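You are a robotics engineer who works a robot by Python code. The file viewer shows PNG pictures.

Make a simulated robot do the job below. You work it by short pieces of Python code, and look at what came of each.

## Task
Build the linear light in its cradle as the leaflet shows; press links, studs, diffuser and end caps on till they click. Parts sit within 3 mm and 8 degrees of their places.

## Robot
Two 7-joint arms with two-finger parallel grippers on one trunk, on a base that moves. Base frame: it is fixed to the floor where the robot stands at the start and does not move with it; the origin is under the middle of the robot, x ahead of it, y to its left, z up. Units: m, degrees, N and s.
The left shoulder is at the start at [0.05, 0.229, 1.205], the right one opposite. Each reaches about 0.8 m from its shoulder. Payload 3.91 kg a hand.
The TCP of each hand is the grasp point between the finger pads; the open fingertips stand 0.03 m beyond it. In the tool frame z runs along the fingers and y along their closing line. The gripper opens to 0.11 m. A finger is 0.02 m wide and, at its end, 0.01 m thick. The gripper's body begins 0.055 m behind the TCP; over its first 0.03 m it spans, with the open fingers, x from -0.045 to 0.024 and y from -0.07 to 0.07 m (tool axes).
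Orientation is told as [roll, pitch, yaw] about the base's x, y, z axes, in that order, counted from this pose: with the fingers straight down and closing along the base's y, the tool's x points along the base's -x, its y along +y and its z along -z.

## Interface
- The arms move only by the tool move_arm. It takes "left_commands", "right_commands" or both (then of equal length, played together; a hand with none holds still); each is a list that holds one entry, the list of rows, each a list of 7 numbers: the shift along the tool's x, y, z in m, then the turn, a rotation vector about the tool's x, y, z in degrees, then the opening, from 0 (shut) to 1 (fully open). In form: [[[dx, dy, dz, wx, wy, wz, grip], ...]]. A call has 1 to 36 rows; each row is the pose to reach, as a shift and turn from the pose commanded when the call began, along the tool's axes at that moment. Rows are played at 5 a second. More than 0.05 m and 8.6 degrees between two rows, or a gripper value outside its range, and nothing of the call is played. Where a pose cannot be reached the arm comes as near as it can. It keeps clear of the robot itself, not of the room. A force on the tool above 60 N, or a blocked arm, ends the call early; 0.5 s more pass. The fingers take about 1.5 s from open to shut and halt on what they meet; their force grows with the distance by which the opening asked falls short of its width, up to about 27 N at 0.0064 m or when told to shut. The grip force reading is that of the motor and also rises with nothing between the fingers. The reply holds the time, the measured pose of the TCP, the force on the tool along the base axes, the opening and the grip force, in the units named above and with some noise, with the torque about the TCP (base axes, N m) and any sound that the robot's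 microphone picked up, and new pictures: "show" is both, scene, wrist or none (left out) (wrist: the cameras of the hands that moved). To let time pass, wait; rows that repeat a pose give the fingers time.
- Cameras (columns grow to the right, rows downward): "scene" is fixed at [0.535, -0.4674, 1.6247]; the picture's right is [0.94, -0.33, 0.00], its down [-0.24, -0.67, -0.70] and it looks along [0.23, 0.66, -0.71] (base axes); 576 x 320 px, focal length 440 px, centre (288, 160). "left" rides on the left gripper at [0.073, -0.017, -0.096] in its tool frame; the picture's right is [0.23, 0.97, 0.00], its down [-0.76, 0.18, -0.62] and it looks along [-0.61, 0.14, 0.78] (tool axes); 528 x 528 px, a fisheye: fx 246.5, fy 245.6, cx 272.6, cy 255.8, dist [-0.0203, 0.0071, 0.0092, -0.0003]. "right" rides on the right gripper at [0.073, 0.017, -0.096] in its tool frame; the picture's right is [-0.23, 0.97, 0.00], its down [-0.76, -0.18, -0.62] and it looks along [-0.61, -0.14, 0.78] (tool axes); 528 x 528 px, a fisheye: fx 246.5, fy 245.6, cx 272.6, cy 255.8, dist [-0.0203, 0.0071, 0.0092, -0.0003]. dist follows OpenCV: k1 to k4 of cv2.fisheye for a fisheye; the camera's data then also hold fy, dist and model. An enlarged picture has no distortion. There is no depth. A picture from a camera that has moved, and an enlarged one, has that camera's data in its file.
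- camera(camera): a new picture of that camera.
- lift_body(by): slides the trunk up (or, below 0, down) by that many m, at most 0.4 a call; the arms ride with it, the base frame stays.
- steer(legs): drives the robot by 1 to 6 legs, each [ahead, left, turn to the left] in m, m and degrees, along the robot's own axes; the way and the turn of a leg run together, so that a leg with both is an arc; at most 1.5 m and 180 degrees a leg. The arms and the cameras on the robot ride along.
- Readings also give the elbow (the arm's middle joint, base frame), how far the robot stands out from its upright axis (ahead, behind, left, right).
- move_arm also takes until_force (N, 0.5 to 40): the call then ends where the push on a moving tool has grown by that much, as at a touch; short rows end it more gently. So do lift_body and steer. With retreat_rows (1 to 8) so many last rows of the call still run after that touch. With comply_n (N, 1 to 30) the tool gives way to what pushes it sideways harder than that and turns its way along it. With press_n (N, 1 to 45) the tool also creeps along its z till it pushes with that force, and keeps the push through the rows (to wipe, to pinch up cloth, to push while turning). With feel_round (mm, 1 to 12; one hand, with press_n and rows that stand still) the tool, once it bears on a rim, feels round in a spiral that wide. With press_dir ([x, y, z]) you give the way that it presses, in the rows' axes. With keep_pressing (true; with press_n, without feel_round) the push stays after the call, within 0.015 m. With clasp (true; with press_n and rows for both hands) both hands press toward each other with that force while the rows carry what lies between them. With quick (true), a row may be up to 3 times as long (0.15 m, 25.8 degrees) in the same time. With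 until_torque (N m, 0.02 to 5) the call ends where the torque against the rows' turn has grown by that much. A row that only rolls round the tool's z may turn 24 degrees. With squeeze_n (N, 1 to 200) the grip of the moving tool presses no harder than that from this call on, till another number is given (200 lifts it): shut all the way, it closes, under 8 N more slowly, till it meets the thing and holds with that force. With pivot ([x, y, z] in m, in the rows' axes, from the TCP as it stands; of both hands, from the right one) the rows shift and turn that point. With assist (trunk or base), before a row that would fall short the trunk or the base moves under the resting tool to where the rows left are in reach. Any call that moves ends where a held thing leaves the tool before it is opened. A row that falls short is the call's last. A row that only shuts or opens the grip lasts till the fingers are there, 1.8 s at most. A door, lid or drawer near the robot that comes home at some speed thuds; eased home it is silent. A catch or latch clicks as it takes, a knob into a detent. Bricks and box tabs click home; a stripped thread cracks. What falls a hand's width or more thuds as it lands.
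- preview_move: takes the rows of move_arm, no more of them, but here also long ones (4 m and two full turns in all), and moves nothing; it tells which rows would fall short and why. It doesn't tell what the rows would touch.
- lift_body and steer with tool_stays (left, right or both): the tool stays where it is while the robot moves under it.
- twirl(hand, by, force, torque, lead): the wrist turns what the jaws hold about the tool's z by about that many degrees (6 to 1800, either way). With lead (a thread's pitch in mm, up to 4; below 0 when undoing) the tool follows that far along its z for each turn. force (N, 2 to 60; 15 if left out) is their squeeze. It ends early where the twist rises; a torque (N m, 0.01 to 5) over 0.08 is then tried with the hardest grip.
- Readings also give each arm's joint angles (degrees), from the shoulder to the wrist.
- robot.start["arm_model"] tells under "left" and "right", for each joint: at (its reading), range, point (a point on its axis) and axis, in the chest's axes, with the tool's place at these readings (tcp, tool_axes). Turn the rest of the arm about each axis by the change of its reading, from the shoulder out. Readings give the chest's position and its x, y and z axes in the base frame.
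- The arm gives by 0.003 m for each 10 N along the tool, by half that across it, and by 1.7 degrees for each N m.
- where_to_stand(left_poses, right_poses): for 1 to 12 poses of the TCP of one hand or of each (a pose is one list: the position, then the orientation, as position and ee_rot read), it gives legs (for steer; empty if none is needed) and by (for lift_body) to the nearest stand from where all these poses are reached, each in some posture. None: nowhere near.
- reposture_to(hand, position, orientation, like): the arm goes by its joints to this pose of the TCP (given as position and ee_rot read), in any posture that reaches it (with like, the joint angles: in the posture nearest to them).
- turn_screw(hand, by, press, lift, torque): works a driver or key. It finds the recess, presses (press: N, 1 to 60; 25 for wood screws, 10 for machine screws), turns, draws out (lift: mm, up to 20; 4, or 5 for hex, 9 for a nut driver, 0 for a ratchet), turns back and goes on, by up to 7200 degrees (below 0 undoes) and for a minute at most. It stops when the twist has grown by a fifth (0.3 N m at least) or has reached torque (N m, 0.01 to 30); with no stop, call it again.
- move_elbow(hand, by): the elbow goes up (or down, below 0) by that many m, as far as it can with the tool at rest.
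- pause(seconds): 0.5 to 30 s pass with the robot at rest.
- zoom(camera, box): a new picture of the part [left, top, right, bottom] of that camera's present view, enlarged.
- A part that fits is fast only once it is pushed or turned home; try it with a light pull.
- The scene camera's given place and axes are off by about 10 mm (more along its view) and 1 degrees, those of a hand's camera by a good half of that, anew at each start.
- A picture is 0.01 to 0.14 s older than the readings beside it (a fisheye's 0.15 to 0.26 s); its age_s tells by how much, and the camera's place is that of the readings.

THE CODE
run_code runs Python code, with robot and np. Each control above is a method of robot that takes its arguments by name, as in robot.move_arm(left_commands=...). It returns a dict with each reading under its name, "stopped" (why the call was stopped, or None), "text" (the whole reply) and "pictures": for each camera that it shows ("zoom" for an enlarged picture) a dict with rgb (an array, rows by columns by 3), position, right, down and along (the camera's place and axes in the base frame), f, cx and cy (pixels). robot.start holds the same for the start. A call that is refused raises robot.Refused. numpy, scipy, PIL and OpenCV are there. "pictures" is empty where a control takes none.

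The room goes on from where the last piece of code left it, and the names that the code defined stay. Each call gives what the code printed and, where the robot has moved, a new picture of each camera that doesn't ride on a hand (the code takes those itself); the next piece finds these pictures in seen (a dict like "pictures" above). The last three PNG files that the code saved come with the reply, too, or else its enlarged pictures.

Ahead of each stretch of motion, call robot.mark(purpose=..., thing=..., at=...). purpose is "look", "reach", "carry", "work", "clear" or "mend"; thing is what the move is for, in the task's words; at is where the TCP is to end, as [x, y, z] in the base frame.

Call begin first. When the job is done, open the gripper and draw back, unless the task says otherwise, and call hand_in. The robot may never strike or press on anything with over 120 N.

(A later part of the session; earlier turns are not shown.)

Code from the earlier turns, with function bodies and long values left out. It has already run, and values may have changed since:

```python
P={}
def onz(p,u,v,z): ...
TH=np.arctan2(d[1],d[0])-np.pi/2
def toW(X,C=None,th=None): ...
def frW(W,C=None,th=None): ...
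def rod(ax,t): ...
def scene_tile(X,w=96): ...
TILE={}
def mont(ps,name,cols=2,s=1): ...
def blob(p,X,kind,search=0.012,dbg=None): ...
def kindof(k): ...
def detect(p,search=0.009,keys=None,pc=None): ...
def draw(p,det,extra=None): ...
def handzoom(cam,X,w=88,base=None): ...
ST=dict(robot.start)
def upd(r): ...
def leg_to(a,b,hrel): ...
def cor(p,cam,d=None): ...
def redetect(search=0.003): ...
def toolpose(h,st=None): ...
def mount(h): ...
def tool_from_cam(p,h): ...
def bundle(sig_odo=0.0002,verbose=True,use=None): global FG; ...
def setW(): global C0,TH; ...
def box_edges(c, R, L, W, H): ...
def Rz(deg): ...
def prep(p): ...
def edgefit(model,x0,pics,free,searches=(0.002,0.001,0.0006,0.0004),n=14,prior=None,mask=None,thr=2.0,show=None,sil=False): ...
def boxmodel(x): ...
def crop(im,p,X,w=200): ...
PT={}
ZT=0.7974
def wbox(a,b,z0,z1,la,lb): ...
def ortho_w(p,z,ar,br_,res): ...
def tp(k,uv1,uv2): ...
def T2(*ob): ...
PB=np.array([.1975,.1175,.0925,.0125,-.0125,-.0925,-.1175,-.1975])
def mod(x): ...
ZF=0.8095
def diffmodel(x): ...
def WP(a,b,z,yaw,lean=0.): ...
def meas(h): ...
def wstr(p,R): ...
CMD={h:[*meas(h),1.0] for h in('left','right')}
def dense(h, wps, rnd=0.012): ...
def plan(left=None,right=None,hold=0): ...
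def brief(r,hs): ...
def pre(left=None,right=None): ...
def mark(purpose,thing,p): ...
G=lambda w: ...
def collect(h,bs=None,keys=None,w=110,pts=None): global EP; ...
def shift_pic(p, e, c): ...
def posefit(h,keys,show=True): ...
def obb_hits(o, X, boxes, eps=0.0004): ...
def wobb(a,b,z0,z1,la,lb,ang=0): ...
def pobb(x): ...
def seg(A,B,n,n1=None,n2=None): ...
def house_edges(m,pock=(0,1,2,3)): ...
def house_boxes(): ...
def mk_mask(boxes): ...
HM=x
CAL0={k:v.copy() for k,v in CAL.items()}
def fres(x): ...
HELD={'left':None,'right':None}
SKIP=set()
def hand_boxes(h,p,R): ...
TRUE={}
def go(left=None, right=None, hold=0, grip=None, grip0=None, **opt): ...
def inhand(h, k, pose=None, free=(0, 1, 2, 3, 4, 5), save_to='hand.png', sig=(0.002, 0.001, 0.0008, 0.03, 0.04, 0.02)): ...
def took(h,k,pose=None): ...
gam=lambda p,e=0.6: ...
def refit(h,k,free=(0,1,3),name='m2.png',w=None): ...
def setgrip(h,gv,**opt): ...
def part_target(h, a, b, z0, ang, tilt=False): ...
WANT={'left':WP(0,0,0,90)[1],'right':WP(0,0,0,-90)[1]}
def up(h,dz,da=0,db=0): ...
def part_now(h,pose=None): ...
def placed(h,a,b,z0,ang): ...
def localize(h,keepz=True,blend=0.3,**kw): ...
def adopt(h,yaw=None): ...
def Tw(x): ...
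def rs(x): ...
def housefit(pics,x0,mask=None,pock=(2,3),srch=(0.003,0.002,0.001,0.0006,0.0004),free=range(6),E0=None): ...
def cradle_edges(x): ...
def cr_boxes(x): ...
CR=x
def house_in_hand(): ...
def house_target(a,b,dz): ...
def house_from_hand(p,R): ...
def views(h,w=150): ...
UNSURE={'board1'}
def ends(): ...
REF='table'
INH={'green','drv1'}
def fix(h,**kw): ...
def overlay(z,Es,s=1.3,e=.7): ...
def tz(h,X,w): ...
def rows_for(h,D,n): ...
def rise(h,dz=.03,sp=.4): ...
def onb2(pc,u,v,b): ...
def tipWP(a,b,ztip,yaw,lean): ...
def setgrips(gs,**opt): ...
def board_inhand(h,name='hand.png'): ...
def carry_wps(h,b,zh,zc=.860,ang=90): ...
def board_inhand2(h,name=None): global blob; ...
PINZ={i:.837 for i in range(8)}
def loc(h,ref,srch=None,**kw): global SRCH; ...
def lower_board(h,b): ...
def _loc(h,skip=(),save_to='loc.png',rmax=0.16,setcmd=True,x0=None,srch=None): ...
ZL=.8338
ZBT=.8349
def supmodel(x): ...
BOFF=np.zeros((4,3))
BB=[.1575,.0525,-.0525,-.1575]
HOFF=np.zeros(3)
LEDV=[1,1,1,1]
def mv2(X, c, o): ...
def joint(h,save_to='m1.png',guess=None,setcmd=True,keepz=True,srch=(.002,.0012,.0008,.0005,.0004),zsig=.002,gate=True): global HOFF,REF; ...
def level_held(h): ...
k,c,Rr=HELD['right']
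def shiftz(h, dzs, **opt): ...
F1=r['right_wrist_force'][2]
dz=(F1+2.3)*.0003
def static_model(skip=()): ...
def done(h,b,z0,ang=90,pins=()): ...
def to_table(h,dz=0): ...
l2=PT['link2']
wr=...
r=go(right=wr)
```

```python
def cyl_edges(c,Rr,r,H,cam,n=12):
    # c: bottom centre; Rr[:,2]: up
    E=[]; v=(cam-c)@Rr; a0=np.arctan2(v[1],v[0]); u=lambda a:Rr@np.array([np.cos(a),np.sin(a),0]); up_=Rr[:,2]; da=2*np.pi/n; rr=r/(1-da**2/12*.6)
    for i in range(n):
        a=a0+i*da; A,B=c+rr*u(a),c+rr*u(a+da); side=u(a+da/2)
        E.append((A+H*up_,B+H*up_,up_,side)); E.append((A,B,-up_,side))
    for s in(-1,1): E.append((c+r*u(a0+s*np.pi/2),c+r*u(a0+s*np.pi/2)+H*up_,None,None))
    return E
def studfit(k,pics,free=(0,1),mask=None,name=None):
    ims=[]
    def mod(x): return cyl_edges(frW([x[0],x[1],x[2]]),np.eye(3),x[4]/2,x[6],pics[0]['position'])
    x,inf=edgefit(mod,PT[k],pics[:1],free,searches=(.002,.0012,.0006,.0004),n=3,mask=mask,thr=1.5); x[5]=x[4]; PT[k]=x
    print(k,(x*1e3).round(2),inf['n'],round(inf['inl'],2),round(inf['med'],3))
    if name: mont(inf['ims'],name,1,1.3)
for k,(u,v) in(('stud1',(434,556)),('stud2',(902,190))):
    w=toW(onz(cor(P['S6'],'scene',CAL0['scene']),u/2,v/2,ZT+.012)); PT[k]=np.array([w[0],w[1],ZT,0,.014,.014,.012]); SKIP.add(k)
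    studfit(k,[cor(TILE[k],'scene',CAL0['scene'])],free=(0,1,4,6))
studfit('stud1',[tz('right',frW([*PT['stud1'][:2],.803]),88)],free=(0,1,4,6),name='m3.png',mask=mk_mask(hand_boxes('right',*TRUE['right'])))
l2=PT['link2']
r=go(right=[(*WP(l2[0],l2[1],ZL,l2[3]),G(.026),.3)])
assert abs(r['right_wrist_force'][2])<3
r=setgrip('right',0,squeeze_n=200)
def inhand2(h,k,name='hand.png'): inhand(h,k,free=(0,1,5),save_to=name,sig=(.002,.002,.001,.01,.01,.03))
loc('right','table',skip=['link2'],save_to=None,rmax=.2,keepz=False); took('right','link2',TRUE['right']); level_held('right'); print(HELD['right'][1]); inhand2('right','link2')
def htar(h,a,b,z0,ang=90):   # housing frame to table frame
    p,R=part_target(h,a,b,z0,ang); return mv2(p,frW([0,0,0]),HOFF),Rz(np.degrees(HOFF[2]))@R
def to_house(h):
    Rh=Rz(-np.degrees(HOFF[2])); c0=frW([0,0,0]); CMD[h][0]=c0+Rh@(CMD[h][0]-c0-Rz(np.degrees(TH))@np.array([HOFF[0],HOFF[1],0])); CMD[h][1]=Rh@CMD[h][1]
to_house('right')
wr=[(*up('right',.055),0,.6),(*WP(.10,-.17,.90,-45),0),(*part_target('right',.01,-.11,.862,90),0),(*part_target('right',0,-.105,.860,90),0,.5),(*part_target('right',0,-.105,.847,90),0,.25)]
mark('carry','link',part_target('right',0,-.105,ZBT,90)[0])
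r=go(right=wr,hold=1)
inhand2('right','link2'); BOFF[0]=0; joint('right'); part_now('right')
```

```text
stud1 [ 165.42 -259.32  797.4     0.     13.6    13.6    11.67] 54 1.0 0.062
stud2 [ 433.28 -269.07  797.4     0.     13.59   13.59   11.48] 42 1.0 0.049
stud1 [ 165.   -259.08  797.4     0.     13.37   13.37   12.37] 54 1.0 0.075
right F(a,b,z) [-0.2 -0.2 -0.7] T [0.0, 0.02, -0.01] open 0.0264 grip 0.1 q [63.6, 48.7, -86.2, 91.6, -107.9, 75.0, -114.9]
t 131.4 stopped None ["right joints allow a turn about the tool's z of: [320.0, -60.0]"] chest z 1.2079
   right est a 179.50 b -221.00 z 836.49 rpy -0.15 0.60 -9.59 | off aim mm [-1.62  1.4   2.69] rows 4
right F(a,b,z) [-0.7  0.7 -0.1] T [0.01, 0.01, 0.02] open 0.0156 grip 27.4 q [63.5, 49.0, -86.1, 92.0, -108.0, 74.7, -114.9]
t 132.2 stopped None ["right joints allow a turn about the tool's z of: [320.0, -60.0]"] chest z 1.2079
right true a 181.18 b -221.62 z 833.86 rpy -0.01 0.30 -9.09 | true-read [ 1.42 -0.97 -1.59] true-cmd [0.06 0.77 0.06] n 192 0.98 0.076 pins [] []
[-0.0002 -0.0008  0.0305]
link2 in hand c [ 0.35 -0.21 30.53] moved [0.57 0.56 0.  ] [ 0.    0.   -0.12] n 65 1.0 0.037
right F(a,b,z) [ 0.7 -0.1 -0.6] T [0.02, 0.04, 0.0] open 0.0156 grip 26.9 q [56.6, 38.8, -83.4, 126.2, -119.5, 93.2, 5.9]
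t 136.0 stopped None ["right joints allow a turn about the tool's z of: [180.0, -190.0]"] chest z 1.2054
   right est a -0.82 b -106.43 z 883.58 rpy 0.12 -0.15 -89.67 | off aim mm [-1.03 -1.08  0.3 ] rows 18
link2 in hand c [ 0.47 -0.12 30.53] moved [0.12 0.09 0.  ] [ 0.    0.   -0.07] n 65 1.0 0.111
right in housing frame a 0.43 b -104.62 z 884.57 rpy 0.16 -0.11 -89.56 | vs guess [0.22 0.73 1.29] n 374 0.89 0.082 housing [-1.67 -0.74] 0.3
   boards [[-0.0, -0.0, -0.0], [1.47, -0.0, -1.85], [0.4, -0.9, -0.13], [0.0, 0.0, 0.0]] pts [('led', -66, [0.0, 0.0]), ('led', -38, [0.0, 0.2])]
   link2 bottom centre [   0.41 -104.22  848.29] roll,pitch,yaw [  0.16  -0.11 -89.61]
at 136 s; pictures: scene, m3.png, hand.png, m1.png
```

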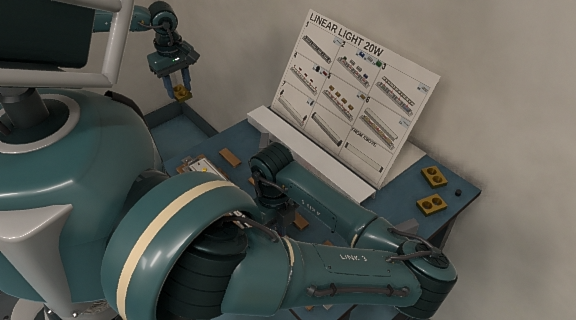

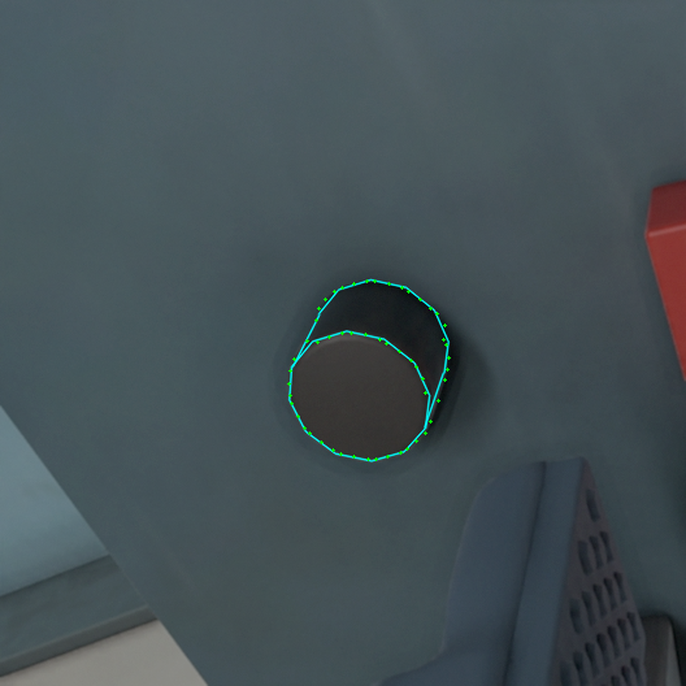

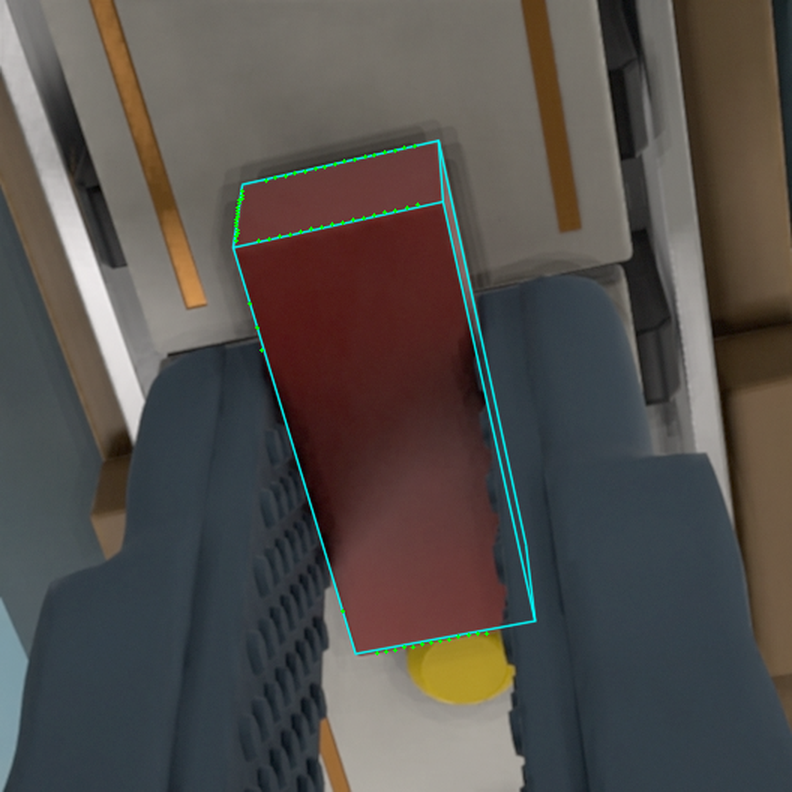

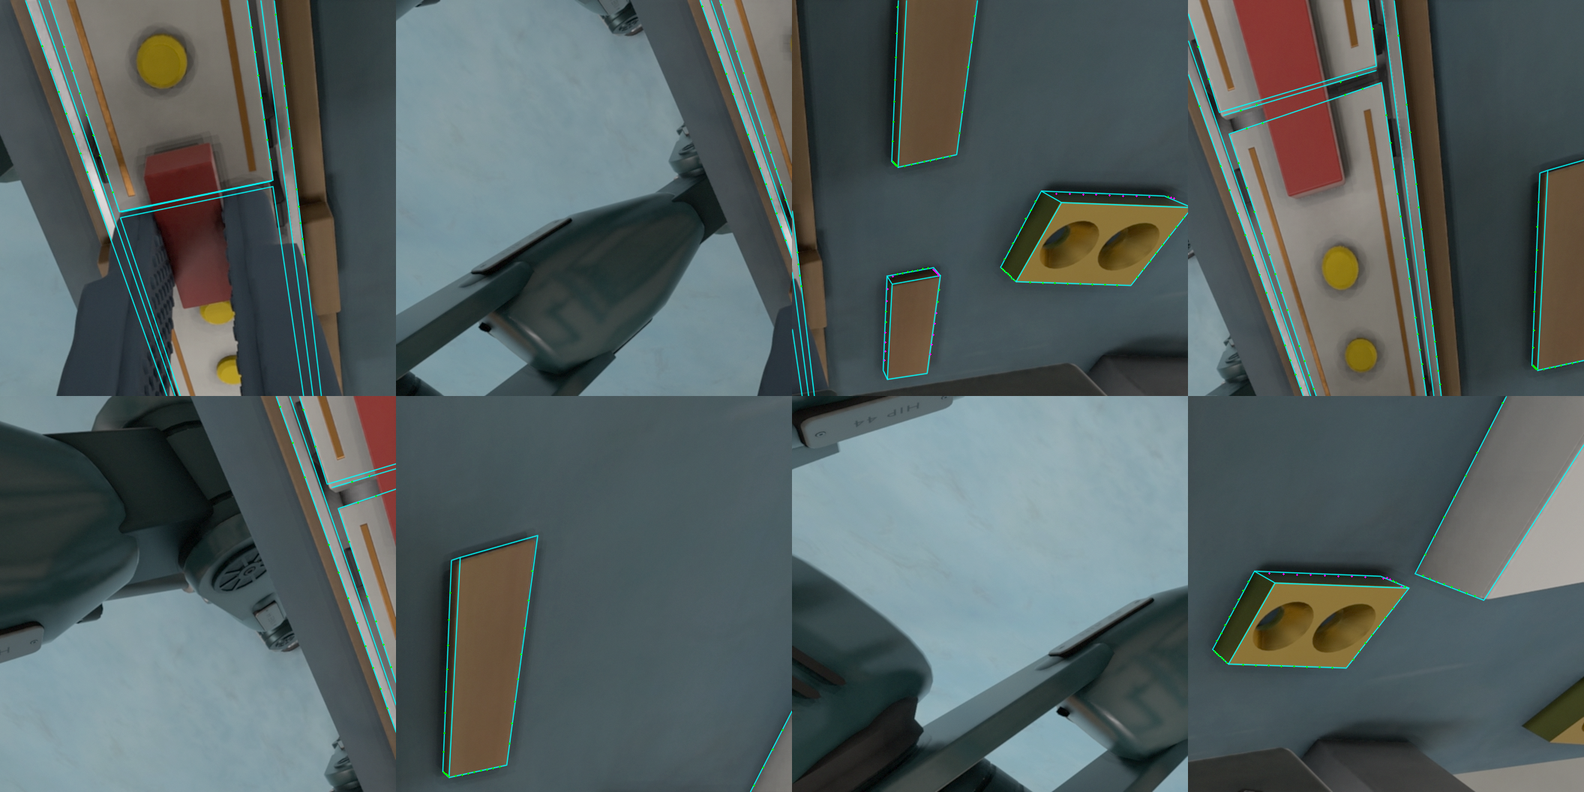

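```python
import inspect
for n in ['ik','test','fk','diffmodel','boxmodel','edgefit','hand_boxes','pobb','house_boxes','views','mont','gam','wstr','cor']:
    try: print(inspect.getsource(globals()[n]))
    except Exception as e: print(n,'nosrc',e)
for k,v in PT.items(): print(k,(np.array(v)*[1e3,1e3,1e3,1,1e3,1e3,1e3]).round(1))
print({k:v for k,v in ST.items() if k!='text'})
print({h:(wstr(CMD[h][0],CMD[h][1]),CMD[h][2]) for h in CMD}); print(HELD); print(HOFF,BOFF,PINZ,LEDV,SKIP,INH,PB,BB)
```

```text
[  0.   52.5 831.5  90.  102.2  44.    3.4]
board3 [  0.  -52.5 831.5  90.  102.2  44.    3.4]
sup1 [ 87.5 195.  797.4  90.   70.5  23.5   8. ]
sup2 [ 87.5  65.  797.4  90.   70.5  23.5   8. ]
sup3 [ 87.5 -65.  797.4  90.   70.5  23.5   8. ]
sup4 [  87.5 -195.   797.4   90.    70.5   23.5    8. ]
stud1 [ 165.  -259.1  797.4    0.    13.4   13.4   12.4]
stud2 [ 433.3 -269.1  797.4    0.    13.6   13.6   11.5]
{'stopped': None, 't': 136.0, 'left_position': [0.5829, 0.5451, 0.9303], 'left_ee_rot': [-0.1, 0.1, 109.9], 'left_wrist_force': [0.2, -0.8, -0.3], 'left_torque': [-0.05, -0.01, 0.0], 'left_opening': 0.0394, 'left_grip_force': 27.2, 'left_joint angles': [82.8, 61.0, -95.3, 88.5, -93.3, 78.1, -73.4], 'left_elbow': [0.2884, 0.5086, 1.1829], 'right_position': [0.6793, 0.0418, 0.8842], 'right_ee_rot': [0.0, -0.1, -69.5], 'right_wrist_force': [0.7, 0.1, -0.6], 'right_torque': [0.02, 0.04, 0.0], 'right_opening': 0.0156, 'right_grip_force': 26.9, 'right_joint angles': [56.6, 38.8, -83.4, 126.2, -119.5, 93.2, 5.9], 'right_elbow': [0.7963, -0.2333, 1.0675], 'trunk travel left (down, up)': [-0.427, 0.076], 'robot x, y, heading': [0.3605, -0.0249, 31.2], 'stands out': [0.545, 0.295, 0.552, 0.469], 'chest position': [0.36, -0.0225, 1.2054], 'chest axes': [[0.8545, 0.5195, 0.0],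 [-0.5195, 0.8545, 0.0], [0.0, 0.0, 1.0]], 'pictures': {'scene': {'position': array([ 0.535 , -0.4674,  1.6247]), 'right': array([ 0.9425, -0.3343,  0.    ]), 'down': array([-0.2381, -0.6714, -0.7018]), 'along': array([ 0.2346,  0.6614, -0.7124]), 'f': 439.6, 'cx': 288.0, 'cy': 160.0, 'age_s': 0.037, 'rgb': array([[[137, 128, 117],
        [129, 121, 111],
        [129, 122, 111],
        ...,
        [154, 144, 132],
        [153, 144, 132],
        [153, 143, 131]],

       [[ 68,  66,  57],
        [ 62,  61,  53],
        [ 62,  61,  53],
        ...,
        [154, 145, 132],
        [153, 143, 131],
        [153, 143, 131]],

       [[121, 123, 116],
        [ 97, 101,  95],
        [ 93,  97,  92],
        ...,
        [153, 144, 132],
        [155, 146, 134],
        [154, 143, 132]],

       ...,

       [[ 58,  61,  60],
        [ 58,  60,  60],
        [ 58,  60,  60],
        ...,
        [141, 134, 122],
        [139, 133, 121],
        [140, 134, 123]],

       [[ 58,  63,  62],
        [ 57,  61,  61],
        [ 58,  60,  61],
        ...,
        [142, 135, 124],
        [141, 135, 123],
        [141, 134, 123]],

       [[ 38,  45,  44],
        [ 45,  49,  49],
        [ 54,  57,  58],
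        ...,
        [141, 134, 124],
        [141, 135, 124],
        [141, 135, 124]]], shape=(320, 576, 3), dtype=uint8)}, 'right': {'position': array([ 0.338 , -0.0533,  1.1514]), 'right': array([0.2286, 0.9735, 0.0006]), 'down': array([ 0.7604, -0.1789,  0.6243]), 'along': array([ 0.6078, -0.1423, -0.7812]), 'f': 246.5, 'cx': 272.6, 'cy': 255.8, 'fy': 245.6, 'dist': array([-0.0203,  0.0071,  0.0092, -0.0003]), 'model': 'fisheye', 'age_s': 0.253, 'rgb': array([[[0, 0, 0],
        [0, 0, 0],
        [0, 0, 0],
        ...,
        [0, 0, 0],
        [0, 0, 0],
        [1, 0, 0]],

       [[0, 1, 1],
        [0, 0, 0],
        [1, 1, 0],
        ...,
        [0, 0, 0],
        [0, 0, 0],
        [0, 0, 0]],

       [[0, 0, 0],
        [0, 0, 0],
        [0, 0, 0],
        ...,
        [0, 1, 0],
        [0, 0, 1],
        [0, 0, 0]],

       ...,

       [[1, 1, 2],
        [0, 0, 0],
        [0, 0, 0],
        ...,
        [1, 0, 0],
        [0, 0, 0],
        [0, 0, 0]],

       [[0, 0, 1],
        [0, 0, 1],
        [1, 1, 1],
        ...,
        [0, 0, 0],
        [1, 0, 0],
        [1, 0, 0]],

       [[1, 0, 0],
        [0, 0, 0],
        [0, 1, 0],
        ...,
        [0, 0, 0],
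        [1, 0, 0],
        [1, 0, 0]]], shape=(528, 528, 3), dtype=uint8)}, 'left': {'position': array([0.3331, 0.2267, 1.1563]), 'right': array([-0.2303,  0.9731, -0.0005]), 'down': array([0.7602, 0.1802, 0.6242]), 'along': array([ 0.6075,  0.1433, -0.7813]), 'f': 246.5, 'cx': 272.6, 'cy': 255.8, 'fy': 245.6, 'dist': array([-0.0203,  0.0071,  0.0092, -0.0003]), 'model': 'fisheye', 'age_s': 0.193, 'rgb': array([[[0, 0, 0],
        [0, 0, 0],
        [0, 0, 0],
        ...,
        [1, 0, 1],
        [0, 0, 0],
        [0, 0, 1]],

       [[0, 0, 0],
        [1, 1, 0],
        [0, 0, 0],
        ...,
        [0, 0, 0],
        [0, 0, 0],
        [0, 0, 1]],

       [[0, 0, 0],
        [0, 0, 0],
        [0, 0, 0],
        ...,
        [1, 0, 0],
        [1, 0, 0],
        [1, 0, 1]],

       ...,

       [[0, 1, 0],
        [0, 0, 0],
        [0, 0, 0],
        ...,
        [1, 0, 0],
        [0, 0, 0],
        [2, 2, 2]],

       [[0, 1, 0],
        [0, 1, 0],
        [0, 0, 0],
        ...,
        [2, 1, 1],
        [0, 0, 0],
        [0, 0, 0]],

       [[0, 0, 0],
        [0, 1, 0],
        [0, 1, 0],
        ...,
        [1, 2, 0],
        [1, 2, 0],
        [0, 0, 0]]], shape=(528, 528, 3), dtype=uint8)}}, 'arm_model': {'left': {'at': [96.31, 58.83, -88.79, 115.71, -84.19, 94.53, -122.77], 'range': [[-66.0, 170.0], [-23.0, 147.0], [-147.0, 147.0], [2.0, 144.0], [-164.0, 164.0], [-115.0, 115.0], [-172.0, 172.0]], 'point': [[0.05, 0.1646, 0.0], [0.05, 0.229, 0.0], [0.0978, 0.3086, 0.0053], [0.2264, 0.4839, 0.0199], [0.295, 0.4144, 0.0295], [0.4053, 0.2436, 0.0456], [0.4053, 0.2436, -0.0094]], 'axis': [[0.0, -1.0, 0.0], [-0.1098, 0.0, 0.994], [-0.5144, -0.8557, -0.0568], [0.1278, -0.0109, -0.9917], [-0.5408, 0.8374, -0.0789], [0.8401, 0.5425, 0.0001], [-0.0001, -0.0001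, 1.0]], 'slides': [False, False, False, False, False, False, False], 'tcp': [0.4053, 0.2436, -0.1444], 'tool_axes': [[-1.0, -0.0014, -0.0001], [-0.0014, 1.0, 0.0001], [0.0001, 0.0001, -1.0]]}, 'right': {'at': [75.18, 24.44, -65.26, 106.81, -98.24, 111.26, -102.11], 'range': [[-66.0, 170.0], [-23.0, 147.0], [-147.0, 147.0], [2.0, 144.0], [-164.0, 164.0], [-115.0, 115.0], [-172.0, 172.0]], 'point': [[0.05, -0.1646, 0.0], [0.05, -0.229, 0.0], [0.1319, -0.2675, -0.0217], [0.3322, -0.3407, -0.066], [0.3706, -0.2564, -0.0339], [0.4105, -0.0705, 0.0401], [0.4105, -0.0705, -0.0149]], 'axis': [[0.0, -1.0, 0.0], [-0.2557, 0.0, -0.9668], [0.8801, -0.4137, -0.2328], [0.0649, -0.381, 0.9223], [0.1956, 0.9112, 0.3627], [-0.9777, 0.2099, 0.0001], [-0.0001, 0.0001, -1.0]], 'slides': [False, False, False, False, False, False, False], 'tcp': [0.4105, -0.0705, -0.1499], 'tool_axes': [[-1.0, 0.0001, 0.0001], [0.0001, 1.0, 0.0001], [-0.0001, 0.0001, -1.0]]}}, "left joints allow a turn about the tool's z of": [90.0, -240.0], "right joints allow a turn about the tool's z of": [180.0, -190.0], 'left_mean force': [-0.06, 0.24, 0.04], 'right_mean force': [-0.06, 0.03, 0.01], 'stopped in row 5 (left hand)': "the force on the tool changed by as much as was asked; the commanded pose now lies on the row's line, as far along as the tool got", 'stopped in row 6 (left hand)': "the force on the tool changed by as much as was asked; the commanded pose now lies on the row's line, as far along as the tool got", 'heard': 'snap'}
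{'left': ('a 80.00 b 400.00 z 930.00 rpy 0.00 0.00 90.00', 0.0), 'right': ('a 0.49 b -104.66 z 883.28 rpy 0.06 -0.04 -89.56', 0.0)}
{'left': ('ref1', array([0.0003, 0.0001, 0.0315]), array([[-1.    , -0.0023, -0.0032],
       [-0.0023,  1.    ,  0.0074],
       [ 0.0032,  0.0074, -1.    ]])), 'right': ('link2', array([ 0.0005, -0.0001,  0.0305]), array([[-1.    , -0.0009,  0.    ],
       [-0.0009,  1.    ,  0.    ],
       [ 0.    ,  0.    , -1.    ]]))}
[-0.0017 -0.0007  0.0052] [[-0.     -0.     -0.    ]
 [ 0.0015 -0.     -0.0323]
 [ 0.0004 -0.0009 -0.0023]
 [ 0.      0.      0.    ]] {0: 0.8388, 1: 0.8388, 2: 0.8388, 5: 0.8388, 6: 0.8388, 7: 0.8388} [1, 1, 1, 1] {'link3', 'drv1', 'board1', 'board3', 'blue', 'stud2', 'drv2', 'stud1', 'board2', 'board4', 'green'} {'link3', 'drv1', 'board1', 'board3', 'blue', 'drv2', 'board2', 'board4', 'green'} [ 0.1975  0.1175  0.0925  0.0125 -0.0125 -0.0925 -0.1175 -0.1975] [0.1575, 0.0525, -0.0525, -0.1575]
at 136 s; pictures: none, as the robot has not moved
```

```python
w=[(*part_target('right',0,-.1048,.8445,90),0,.03),(*part_target('right',0,-.1048,ZBT-.001,90),0,.08)]
mark('work','red link',w[-1][0]); r=go(right=w,until_force=7); print(r.get('heard'))
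```

```text
right F(a,b,z) [-0.1 -1.9  4.3] T [0.06, 0.0, 0.02] open 0.0156 grip 26.6 q [55.4, 39.1, -84.3, 125.4, -121.3, 91.7, 5.7]
t 137.8 stopped None ["right joints allow a turn about the tool's z of: [180.0, -190.0]", 'heard: snap'] chest z 1.2055
   right est a -0.70 b -104.38 z 873.17 rpy 0.14 0.22 -89.96 | off aim mm [-0.82  0.89  2.98] rows 8
snap
at 138 s; pictures: scene
```

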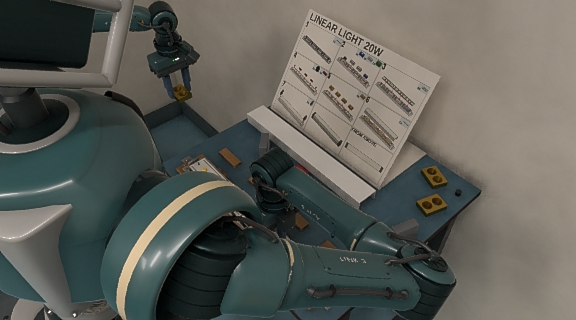

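```python
r=shiftz('right',[-.002,-.004,-.004,-.004]); F=r.get('right_mean force',r['right_wrist_force']); print(F, r.get('heard'))
dz=(F[2]+2.5)/2400; print(dz)
r=shiftz('right',[dz*.6,dz,dz,dz]); print(r.get('right_mean force'),r.get('heard'))
```

```text
right F(a,b,z) [-0.7 -1.9 13.4] T [-0.01, 0.03, -0.04] open 0.0156 grip 27.2 q [55.4, 39.0, -84.2, 125.3, -121.4, 91.7, 5.6]
t 138.7 stopped None ["right joints allow a turn about the tool's z of: [190.0, -190.0]"] chest z 1.2059
[0.2, -2.63, 13.57] None
0.006695833333333333
right F(a,b,z) [ 0.2 -0.2 -2.5] T [0.07, 0.0, 0.0] open 0.0156 grip 26.9 q [55.4, 39.1, -84.2, 125.4, -121.3, 91.8, 5.7]
t 139.6 stopped None ["right joints allow a turn about the tool's z of: [180.0, -190.0]"] chest z 1.2064
[-0.11, -0.22, -2.63] None
at 140 s; pictures: scene
```

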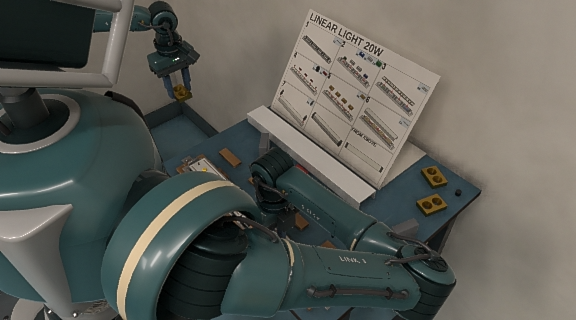

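```python
BOFF[1]=0
for i in (5,6): PINZ.pop(i,None)
g=part_target('right',0,-.105,ZBT,90)
joint('right',setcmd=False,guess=g); part_now('right')
```

```text
right in housing frame a -0.09 b -105.93 z 871.75 rpy 0.23 0.03 -89.97 | vs guess [-0.21 -0.46  0.57] n 369 0.91 0.082 housing [-1.71 -0.88] 0.34
   boards [[-0.0, -0.0, -0.0], [1.65, -0.03, -2.01], [0.41, -0.96, -0.13], [0.0, 0.0, 0.0]] pts [('led', -66, [0.0, 0.1]), ('led', -38, [0.0, 0.3])]
   link2 bottom centre [  -0.07 -105.44  835.47] roll,pitch,yaw [  0.23   0.03 -90.02]
at 140 s; pictures: m1.png
```

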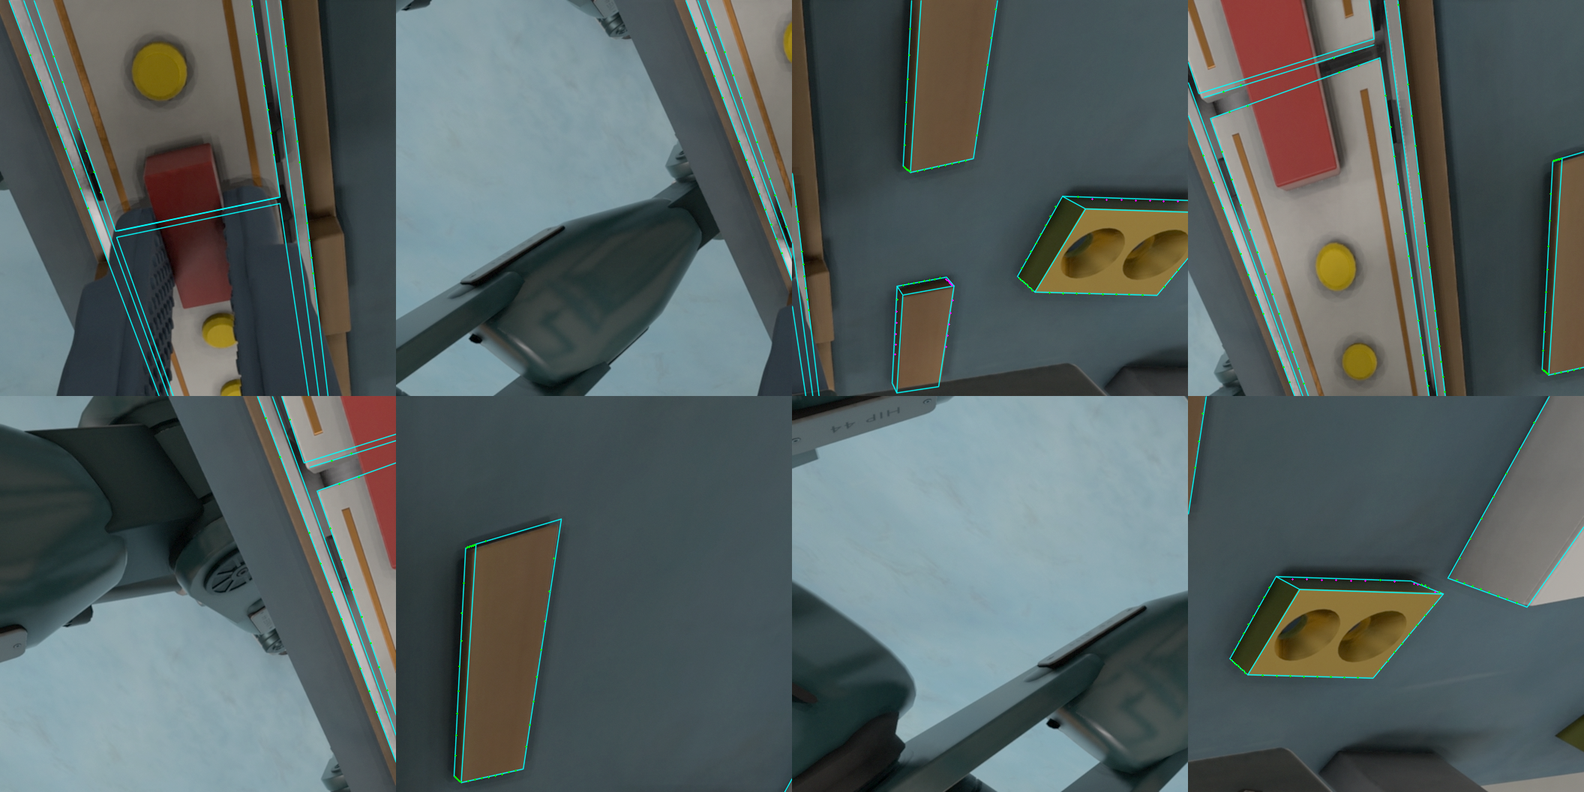

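```python
to_table('right',.001)
mark('clear','red link',up('right',.03)[0])
setgrip('right',G(.026)); done('right',-.105,ZBT,pins=(5,6))
x=PT['link1']; print(x)
for yw in (x[3]+90,x[3]-90):
    w=[(*up('right',.035),G(.026),.5),(*WP(.10,-.03,.905,(yw-90)/2),G(.04)),(*WP(x[0],x[1],.88,yw),G(.056)),(*WP(x[0],x[1],.858,yw),G(.056),.4)]
    pre(right=w)
print(WANT)
```

```text
right F(a,b,z) [ 1.   0.4 -0.2] T [0.0, 0.0, 0.0] open 0.0267 grip 0.0 q [55.5, 39.1, -84.1, 125.5, -121.2, 91.9, 5.7]
t 140.2 stopped None ["right joints allow a turn about the tool's z of: [180.0, -190.0]"] chest z 1.2066
[  0.1939   0.0337   0.7976 -89.1077   0.0388   0.0158   0.0116]
17 every row is in reach
17 every row is in reach
{'left': array([[ 0.3427, -0.9394,  0.    ],
       [-0.9394, -0.3427,  0.    ],
       [ 0.    ,  0.    , -1.    ]]), 'right': array([[-0.3427,  0.9394,  0.    ],
       [ 0.9394,  0.3427,  0.    ],
       [ 0.    ,  0.    , -1.    ]])}
at 140 s; pictures: scene
```

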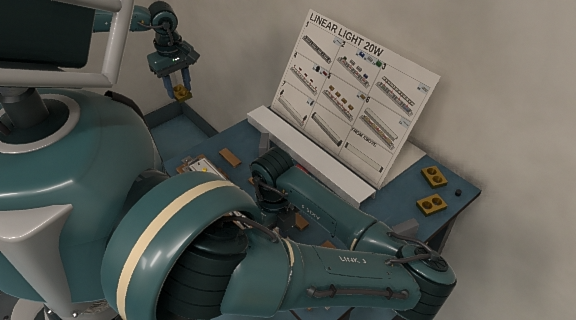

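```python
for yw in (x[3]+90,x[3]-90):
    w=[(*up('right',.035),G(.026),.5),(*WP(.10,-.03,.905,(yw-90)/2),G(.04)),(*WP(x[0],x[1],.88,yw),G(.056)),(*WP(x[0],x[1],.834,yw),G(.056)),(*WP(x[0],x[1],.89,yw),G(.056)),(*WP(0,.105,.90,yw),G(.056)),(*WP(0,.105,.87,yw),G(.056))]
    pre(right=w)
```

```text
24 every row is in reach
24 every row is in reach
at 140 s; pictures: scene
```

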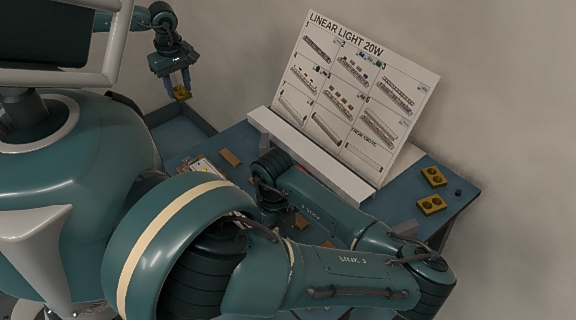

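```python
yw=x[3]+90
w=[(*up('right',.03),G(.026),.5),(*WP(.10,-.03,.90,(yw-90)/2),G(.04)),(*WP(x[0],x[1],.882,yw),G(.054)),(*WP(x[0],x[1],.856,yw),G(.054),.4)]
mark('reach','red link',w[-1][0]); go(right=w,hold=1)
loc('right','table'); refit('right','link1')
```

```text
right F(a,b,z) [ 0.4 -0.3 -0.5] T [-0.03, -0.02, 0.0] open 0.0545 grip 0.0 q [70.8, 6.5, -88.6, 60.4, -106.0, 80.0, -114.1]
t 144.0 stopped None ["right joints allow a turn about the tool's z of: [300.0, -50.0]"] chest z 1.2066
   right est a 198.12 b 32.93 z 851.97 rpy 0.01 0.21 0.43 | off aim mm [ 4.17 -0.82 -4.03] rows 18
right true a 195.32 b 33.13 z 856.50 rpy 0.14 0.55 0.46 | true-read [ 0.51 -0.53  2.47] true-cmd [ 1.38 -0.61  0.5 ] n 248 0.98 0.076 pins [] []
link1 [193.78  33.67 797.59 -89.36] change [-0.17 -0.08  0.   -0.25] 98 1.0 0.051
at 144 s; pictures: scene, loc.png, m2.png
```

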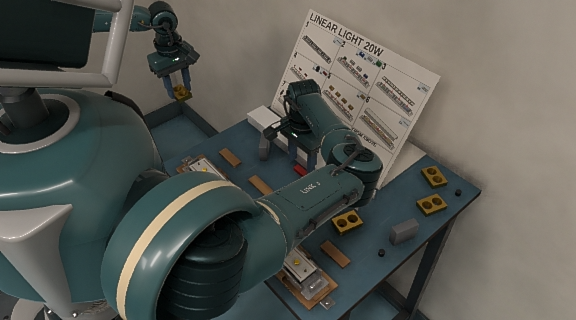

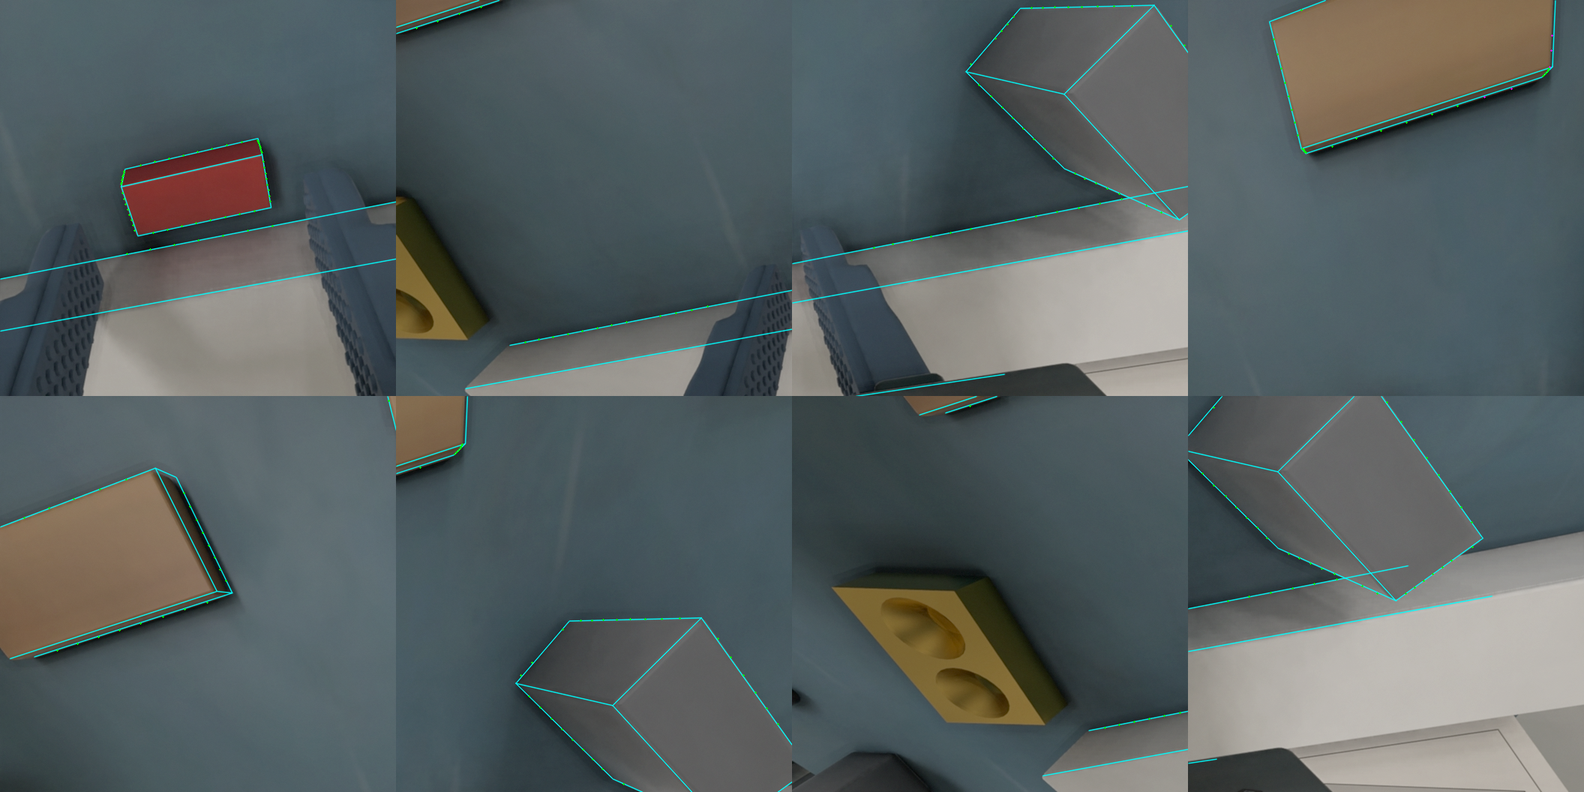

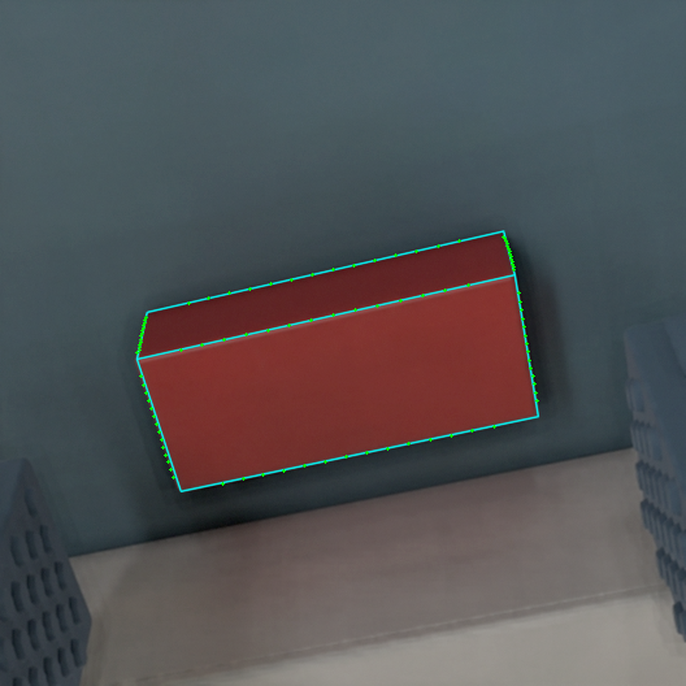

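```python
x=PT['link1']; yw=x[3]+90
w=[(*WP(x[0],x[1],ZL,yw),G(.054),.3)]
mark('reach','red link',w[-1][0]); r=go(right=w,hold=1)
assert abs(r['right_wrist_force'][2])<2
loc('right','table',save_to=None); refit('right','link1',name=None)
```

```text
right F(a,b,z) [-0.1 -0.1  0.2] T [0.0, -0.03, -0.04] open 0.0545 grip 0.1 q [68.9, 5.5, -89.7, 58.1, -107.1, 77.7, -114.9]
t 145.4 stopped None ["right joints allow a turn about the tool's z of: [300.0, -50.0]"] chest z 1.2066
   right est a 191.60 b 32.67 z 836.49 rpy -0.14 0.47 0.61 | off aim mm [-2.17 -0.99  2.69] rows 5
right true a 193.57 b 32.41 z 832.75 rpy -0.11 0.32 0.55 | true-read [ 2.47 -0.79 -1.26] true-cmd [-0.2  -1.25 -1.05] n 226 0.97 0.084 pins [] []
link1 [193.73  33.57 797.59 -89.44] change [-0.05 -0.1   0.   -0.08] 98 1.0 0.073
at 145 s; pictures: scene, 1196_zoom.png, 1197_zoom.png, 1198_zoom.png
```

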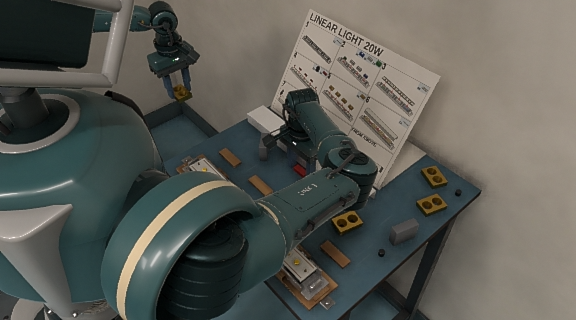

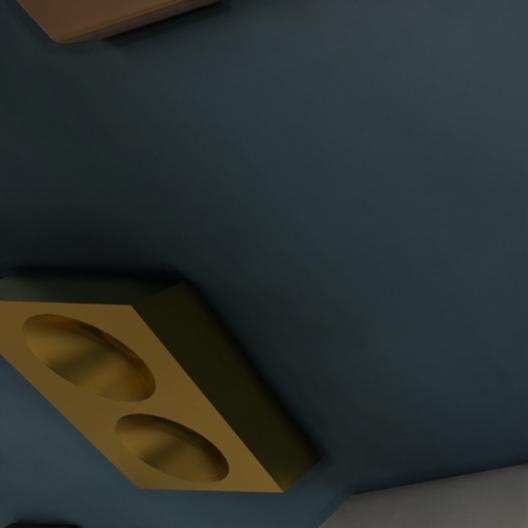

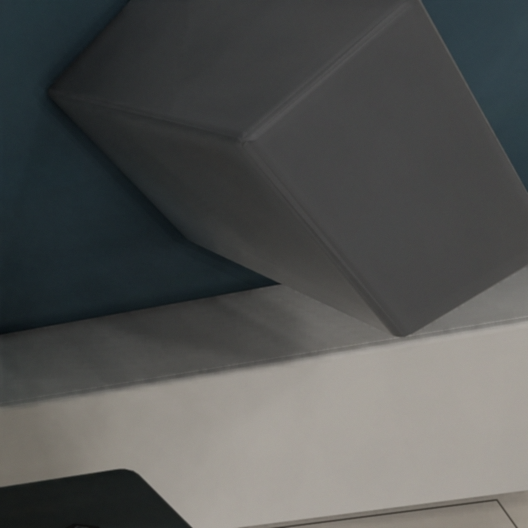

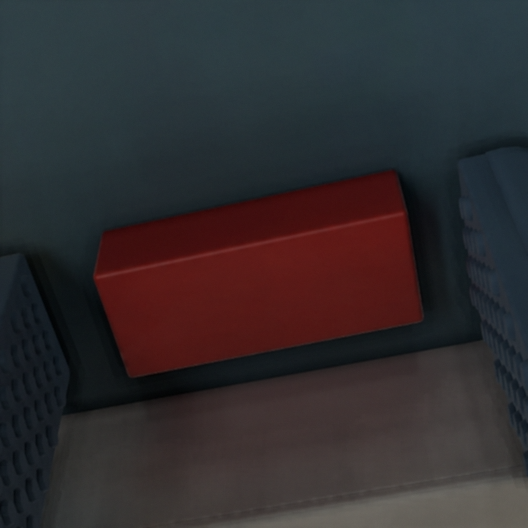

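```python
setgrip('right',0,squeeze_n=27)
loc('right','table',save_to=None,skip={'link1'}) if False else None
took('right','link1',TRUE['right']); k,c,Rr=HELD['right']; HELD['right']=(k,c*[1,0,1],Rr); level_held('right'); print(HELD['right'])
inhand2('right','link1')
```

```text
right F(a,b,z) [-0.4  0.3  0.2] T [0.02, 0.03, 0.0] open 0.0383 grip 27.3 q [68.9, 5.5, -89.7, 58.1, -107.1, 77.7, -114.9]
t 146.5 stopped None ["right joints allow a turn about the tool's z of: [300.0, -50.0]"] chest z 1.2066
('link1', array([-0.0003,  0.    ,  0.0294]), array([[-0.0002, -1.    ,  0.    ],
       [-1.    ,  0.0002,  0.    ],
       [ 0.    ,  0.    , -1.    ]]))
link1 in hand c [-1.19  0.   29.36] moved [-0.86  0.    0.  ] [ 0.    0.   -0.05] n 48 1.0 0.075
at 147 s; pictures: scene, hand.png
```

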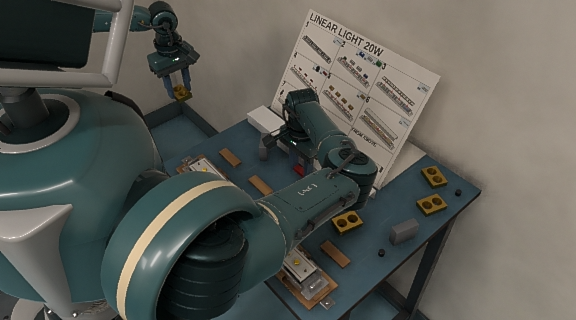

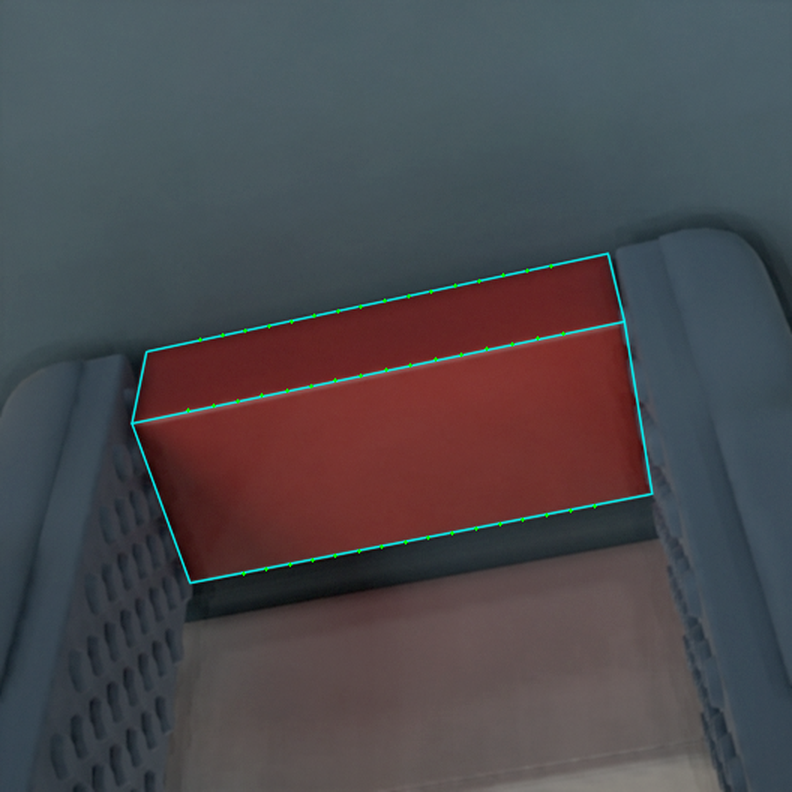

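```python
loc('right','table',save_to=None,keepz=False)
took('right','link1',TRUE['right']); print(HELD['right'][1]); k,c,Rr=HELD['right']; HELD['right']=(k,c*[1,0,1],Rr); level_held('right')
inhand2('right','link1',name=None)
WANT['right']=WP(0,0,0,0)[1]
print(wstr(*part_target('right',0,.105,.849,90)))
w=[(*up('right',.05),0,.6),(*htar('right',.05,.085,.868),0),(*htar('right',0,.105,.866),0,.7),(*htar('right',0,.105,.850),0,.25)]
pre(right=w)
```

```text
right true a 192.74 b 32.86 z 832.65 rpy -0.11 0.32 0.58 | true-read [ 1.74 -0.39 -1.16] true-cmd [-0.7   0.5  -1.15] n 177 0.99 0.073 pins [] []
[-0.0012  0.0008  0.0292]
link1 in hand c [-1.16  0.   29.25] moved [-0.  0.  0.] [ 0.    0.   -0.07] n 48 1.0 0.077
a -1.16 b 105.00 z 884.05 rpy 0.00 0.00 -0.05
12 every row is in reach
at 147 s; pictures: scene, 1212_zoom.png, 1213_zoom.png, 1215_zoom.png
```

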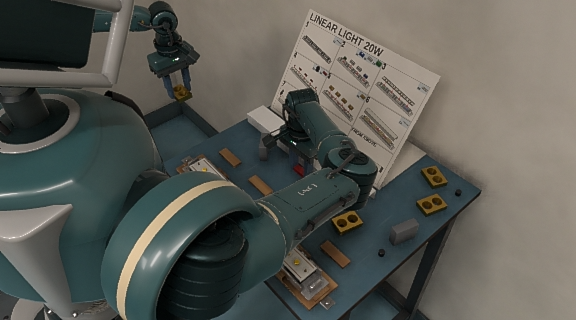

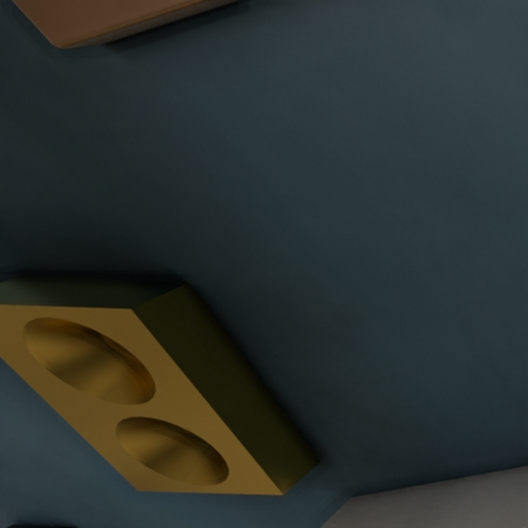

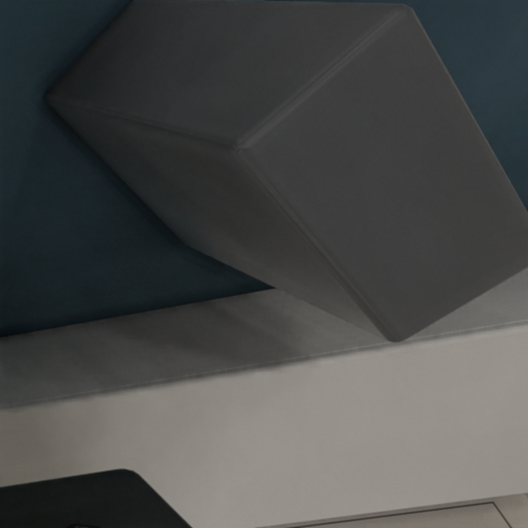

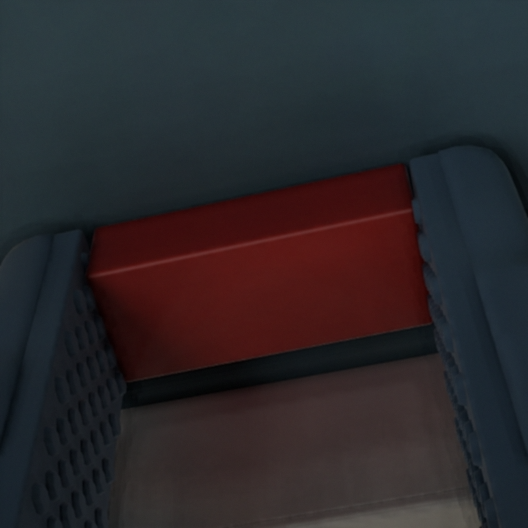

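```python
mark('carry','red link',w[-1][0]); go(right=w,hold=1)
to_house('right'); BOFF[:]=0
joint('right'); inhand2('right','link1',name=None); part_now('right')
```

```text
right F(a,b,z) [-0.4  1.1  0.8] T [-0.02, 0.0, -0.03] open 0.0383 grip 26.8 q [68.8, -0.8, -92.5, 90.3, -111.1, 88.2, -77.4]
t 149.2 stopped None ["right joints allow a turn about the tool's z of: [270.0, -90.0]"] chest z 1.2073
   right est a -2.72 b 104.37 z 886.04 rpy -0.08 0.32 0.62 | off aim mm [0.78 0.26 0.99] rows 13
right in housing frame a -2.65 b 104.72 z 886.98 rpy 0.04 0.10 0.61 | vs guess [-1.48 -0.29  1.93] n 366 0.96 0.042 housing [-1.33 -0.37] 0.03
   boards [[0.12, 0.0, -0.28], [0.28, 0.08, -0.38], [0.31, -0.01, -0.21], [0.0, 0.0, 0.0]] pts [('pin', 197, [0.0, 0.4]), ('led', 172, [-0.1, 0.0]), ('led', 39, [0.0, -0.0]), ('led', -38, [0.2, -0.0])]
link1 in hand c [-1.15 -0.   29.25] moved [ 0.02 -0.    0.  ] [0.   0.   0.14] n 48 1.0 0.1
   link1 bottom centre [ -1.56 104.75 851.93] roll,pitch,yaw [ -0.1    0.04 -89.47]
at 149 s; pictures: scene, m1.png
```

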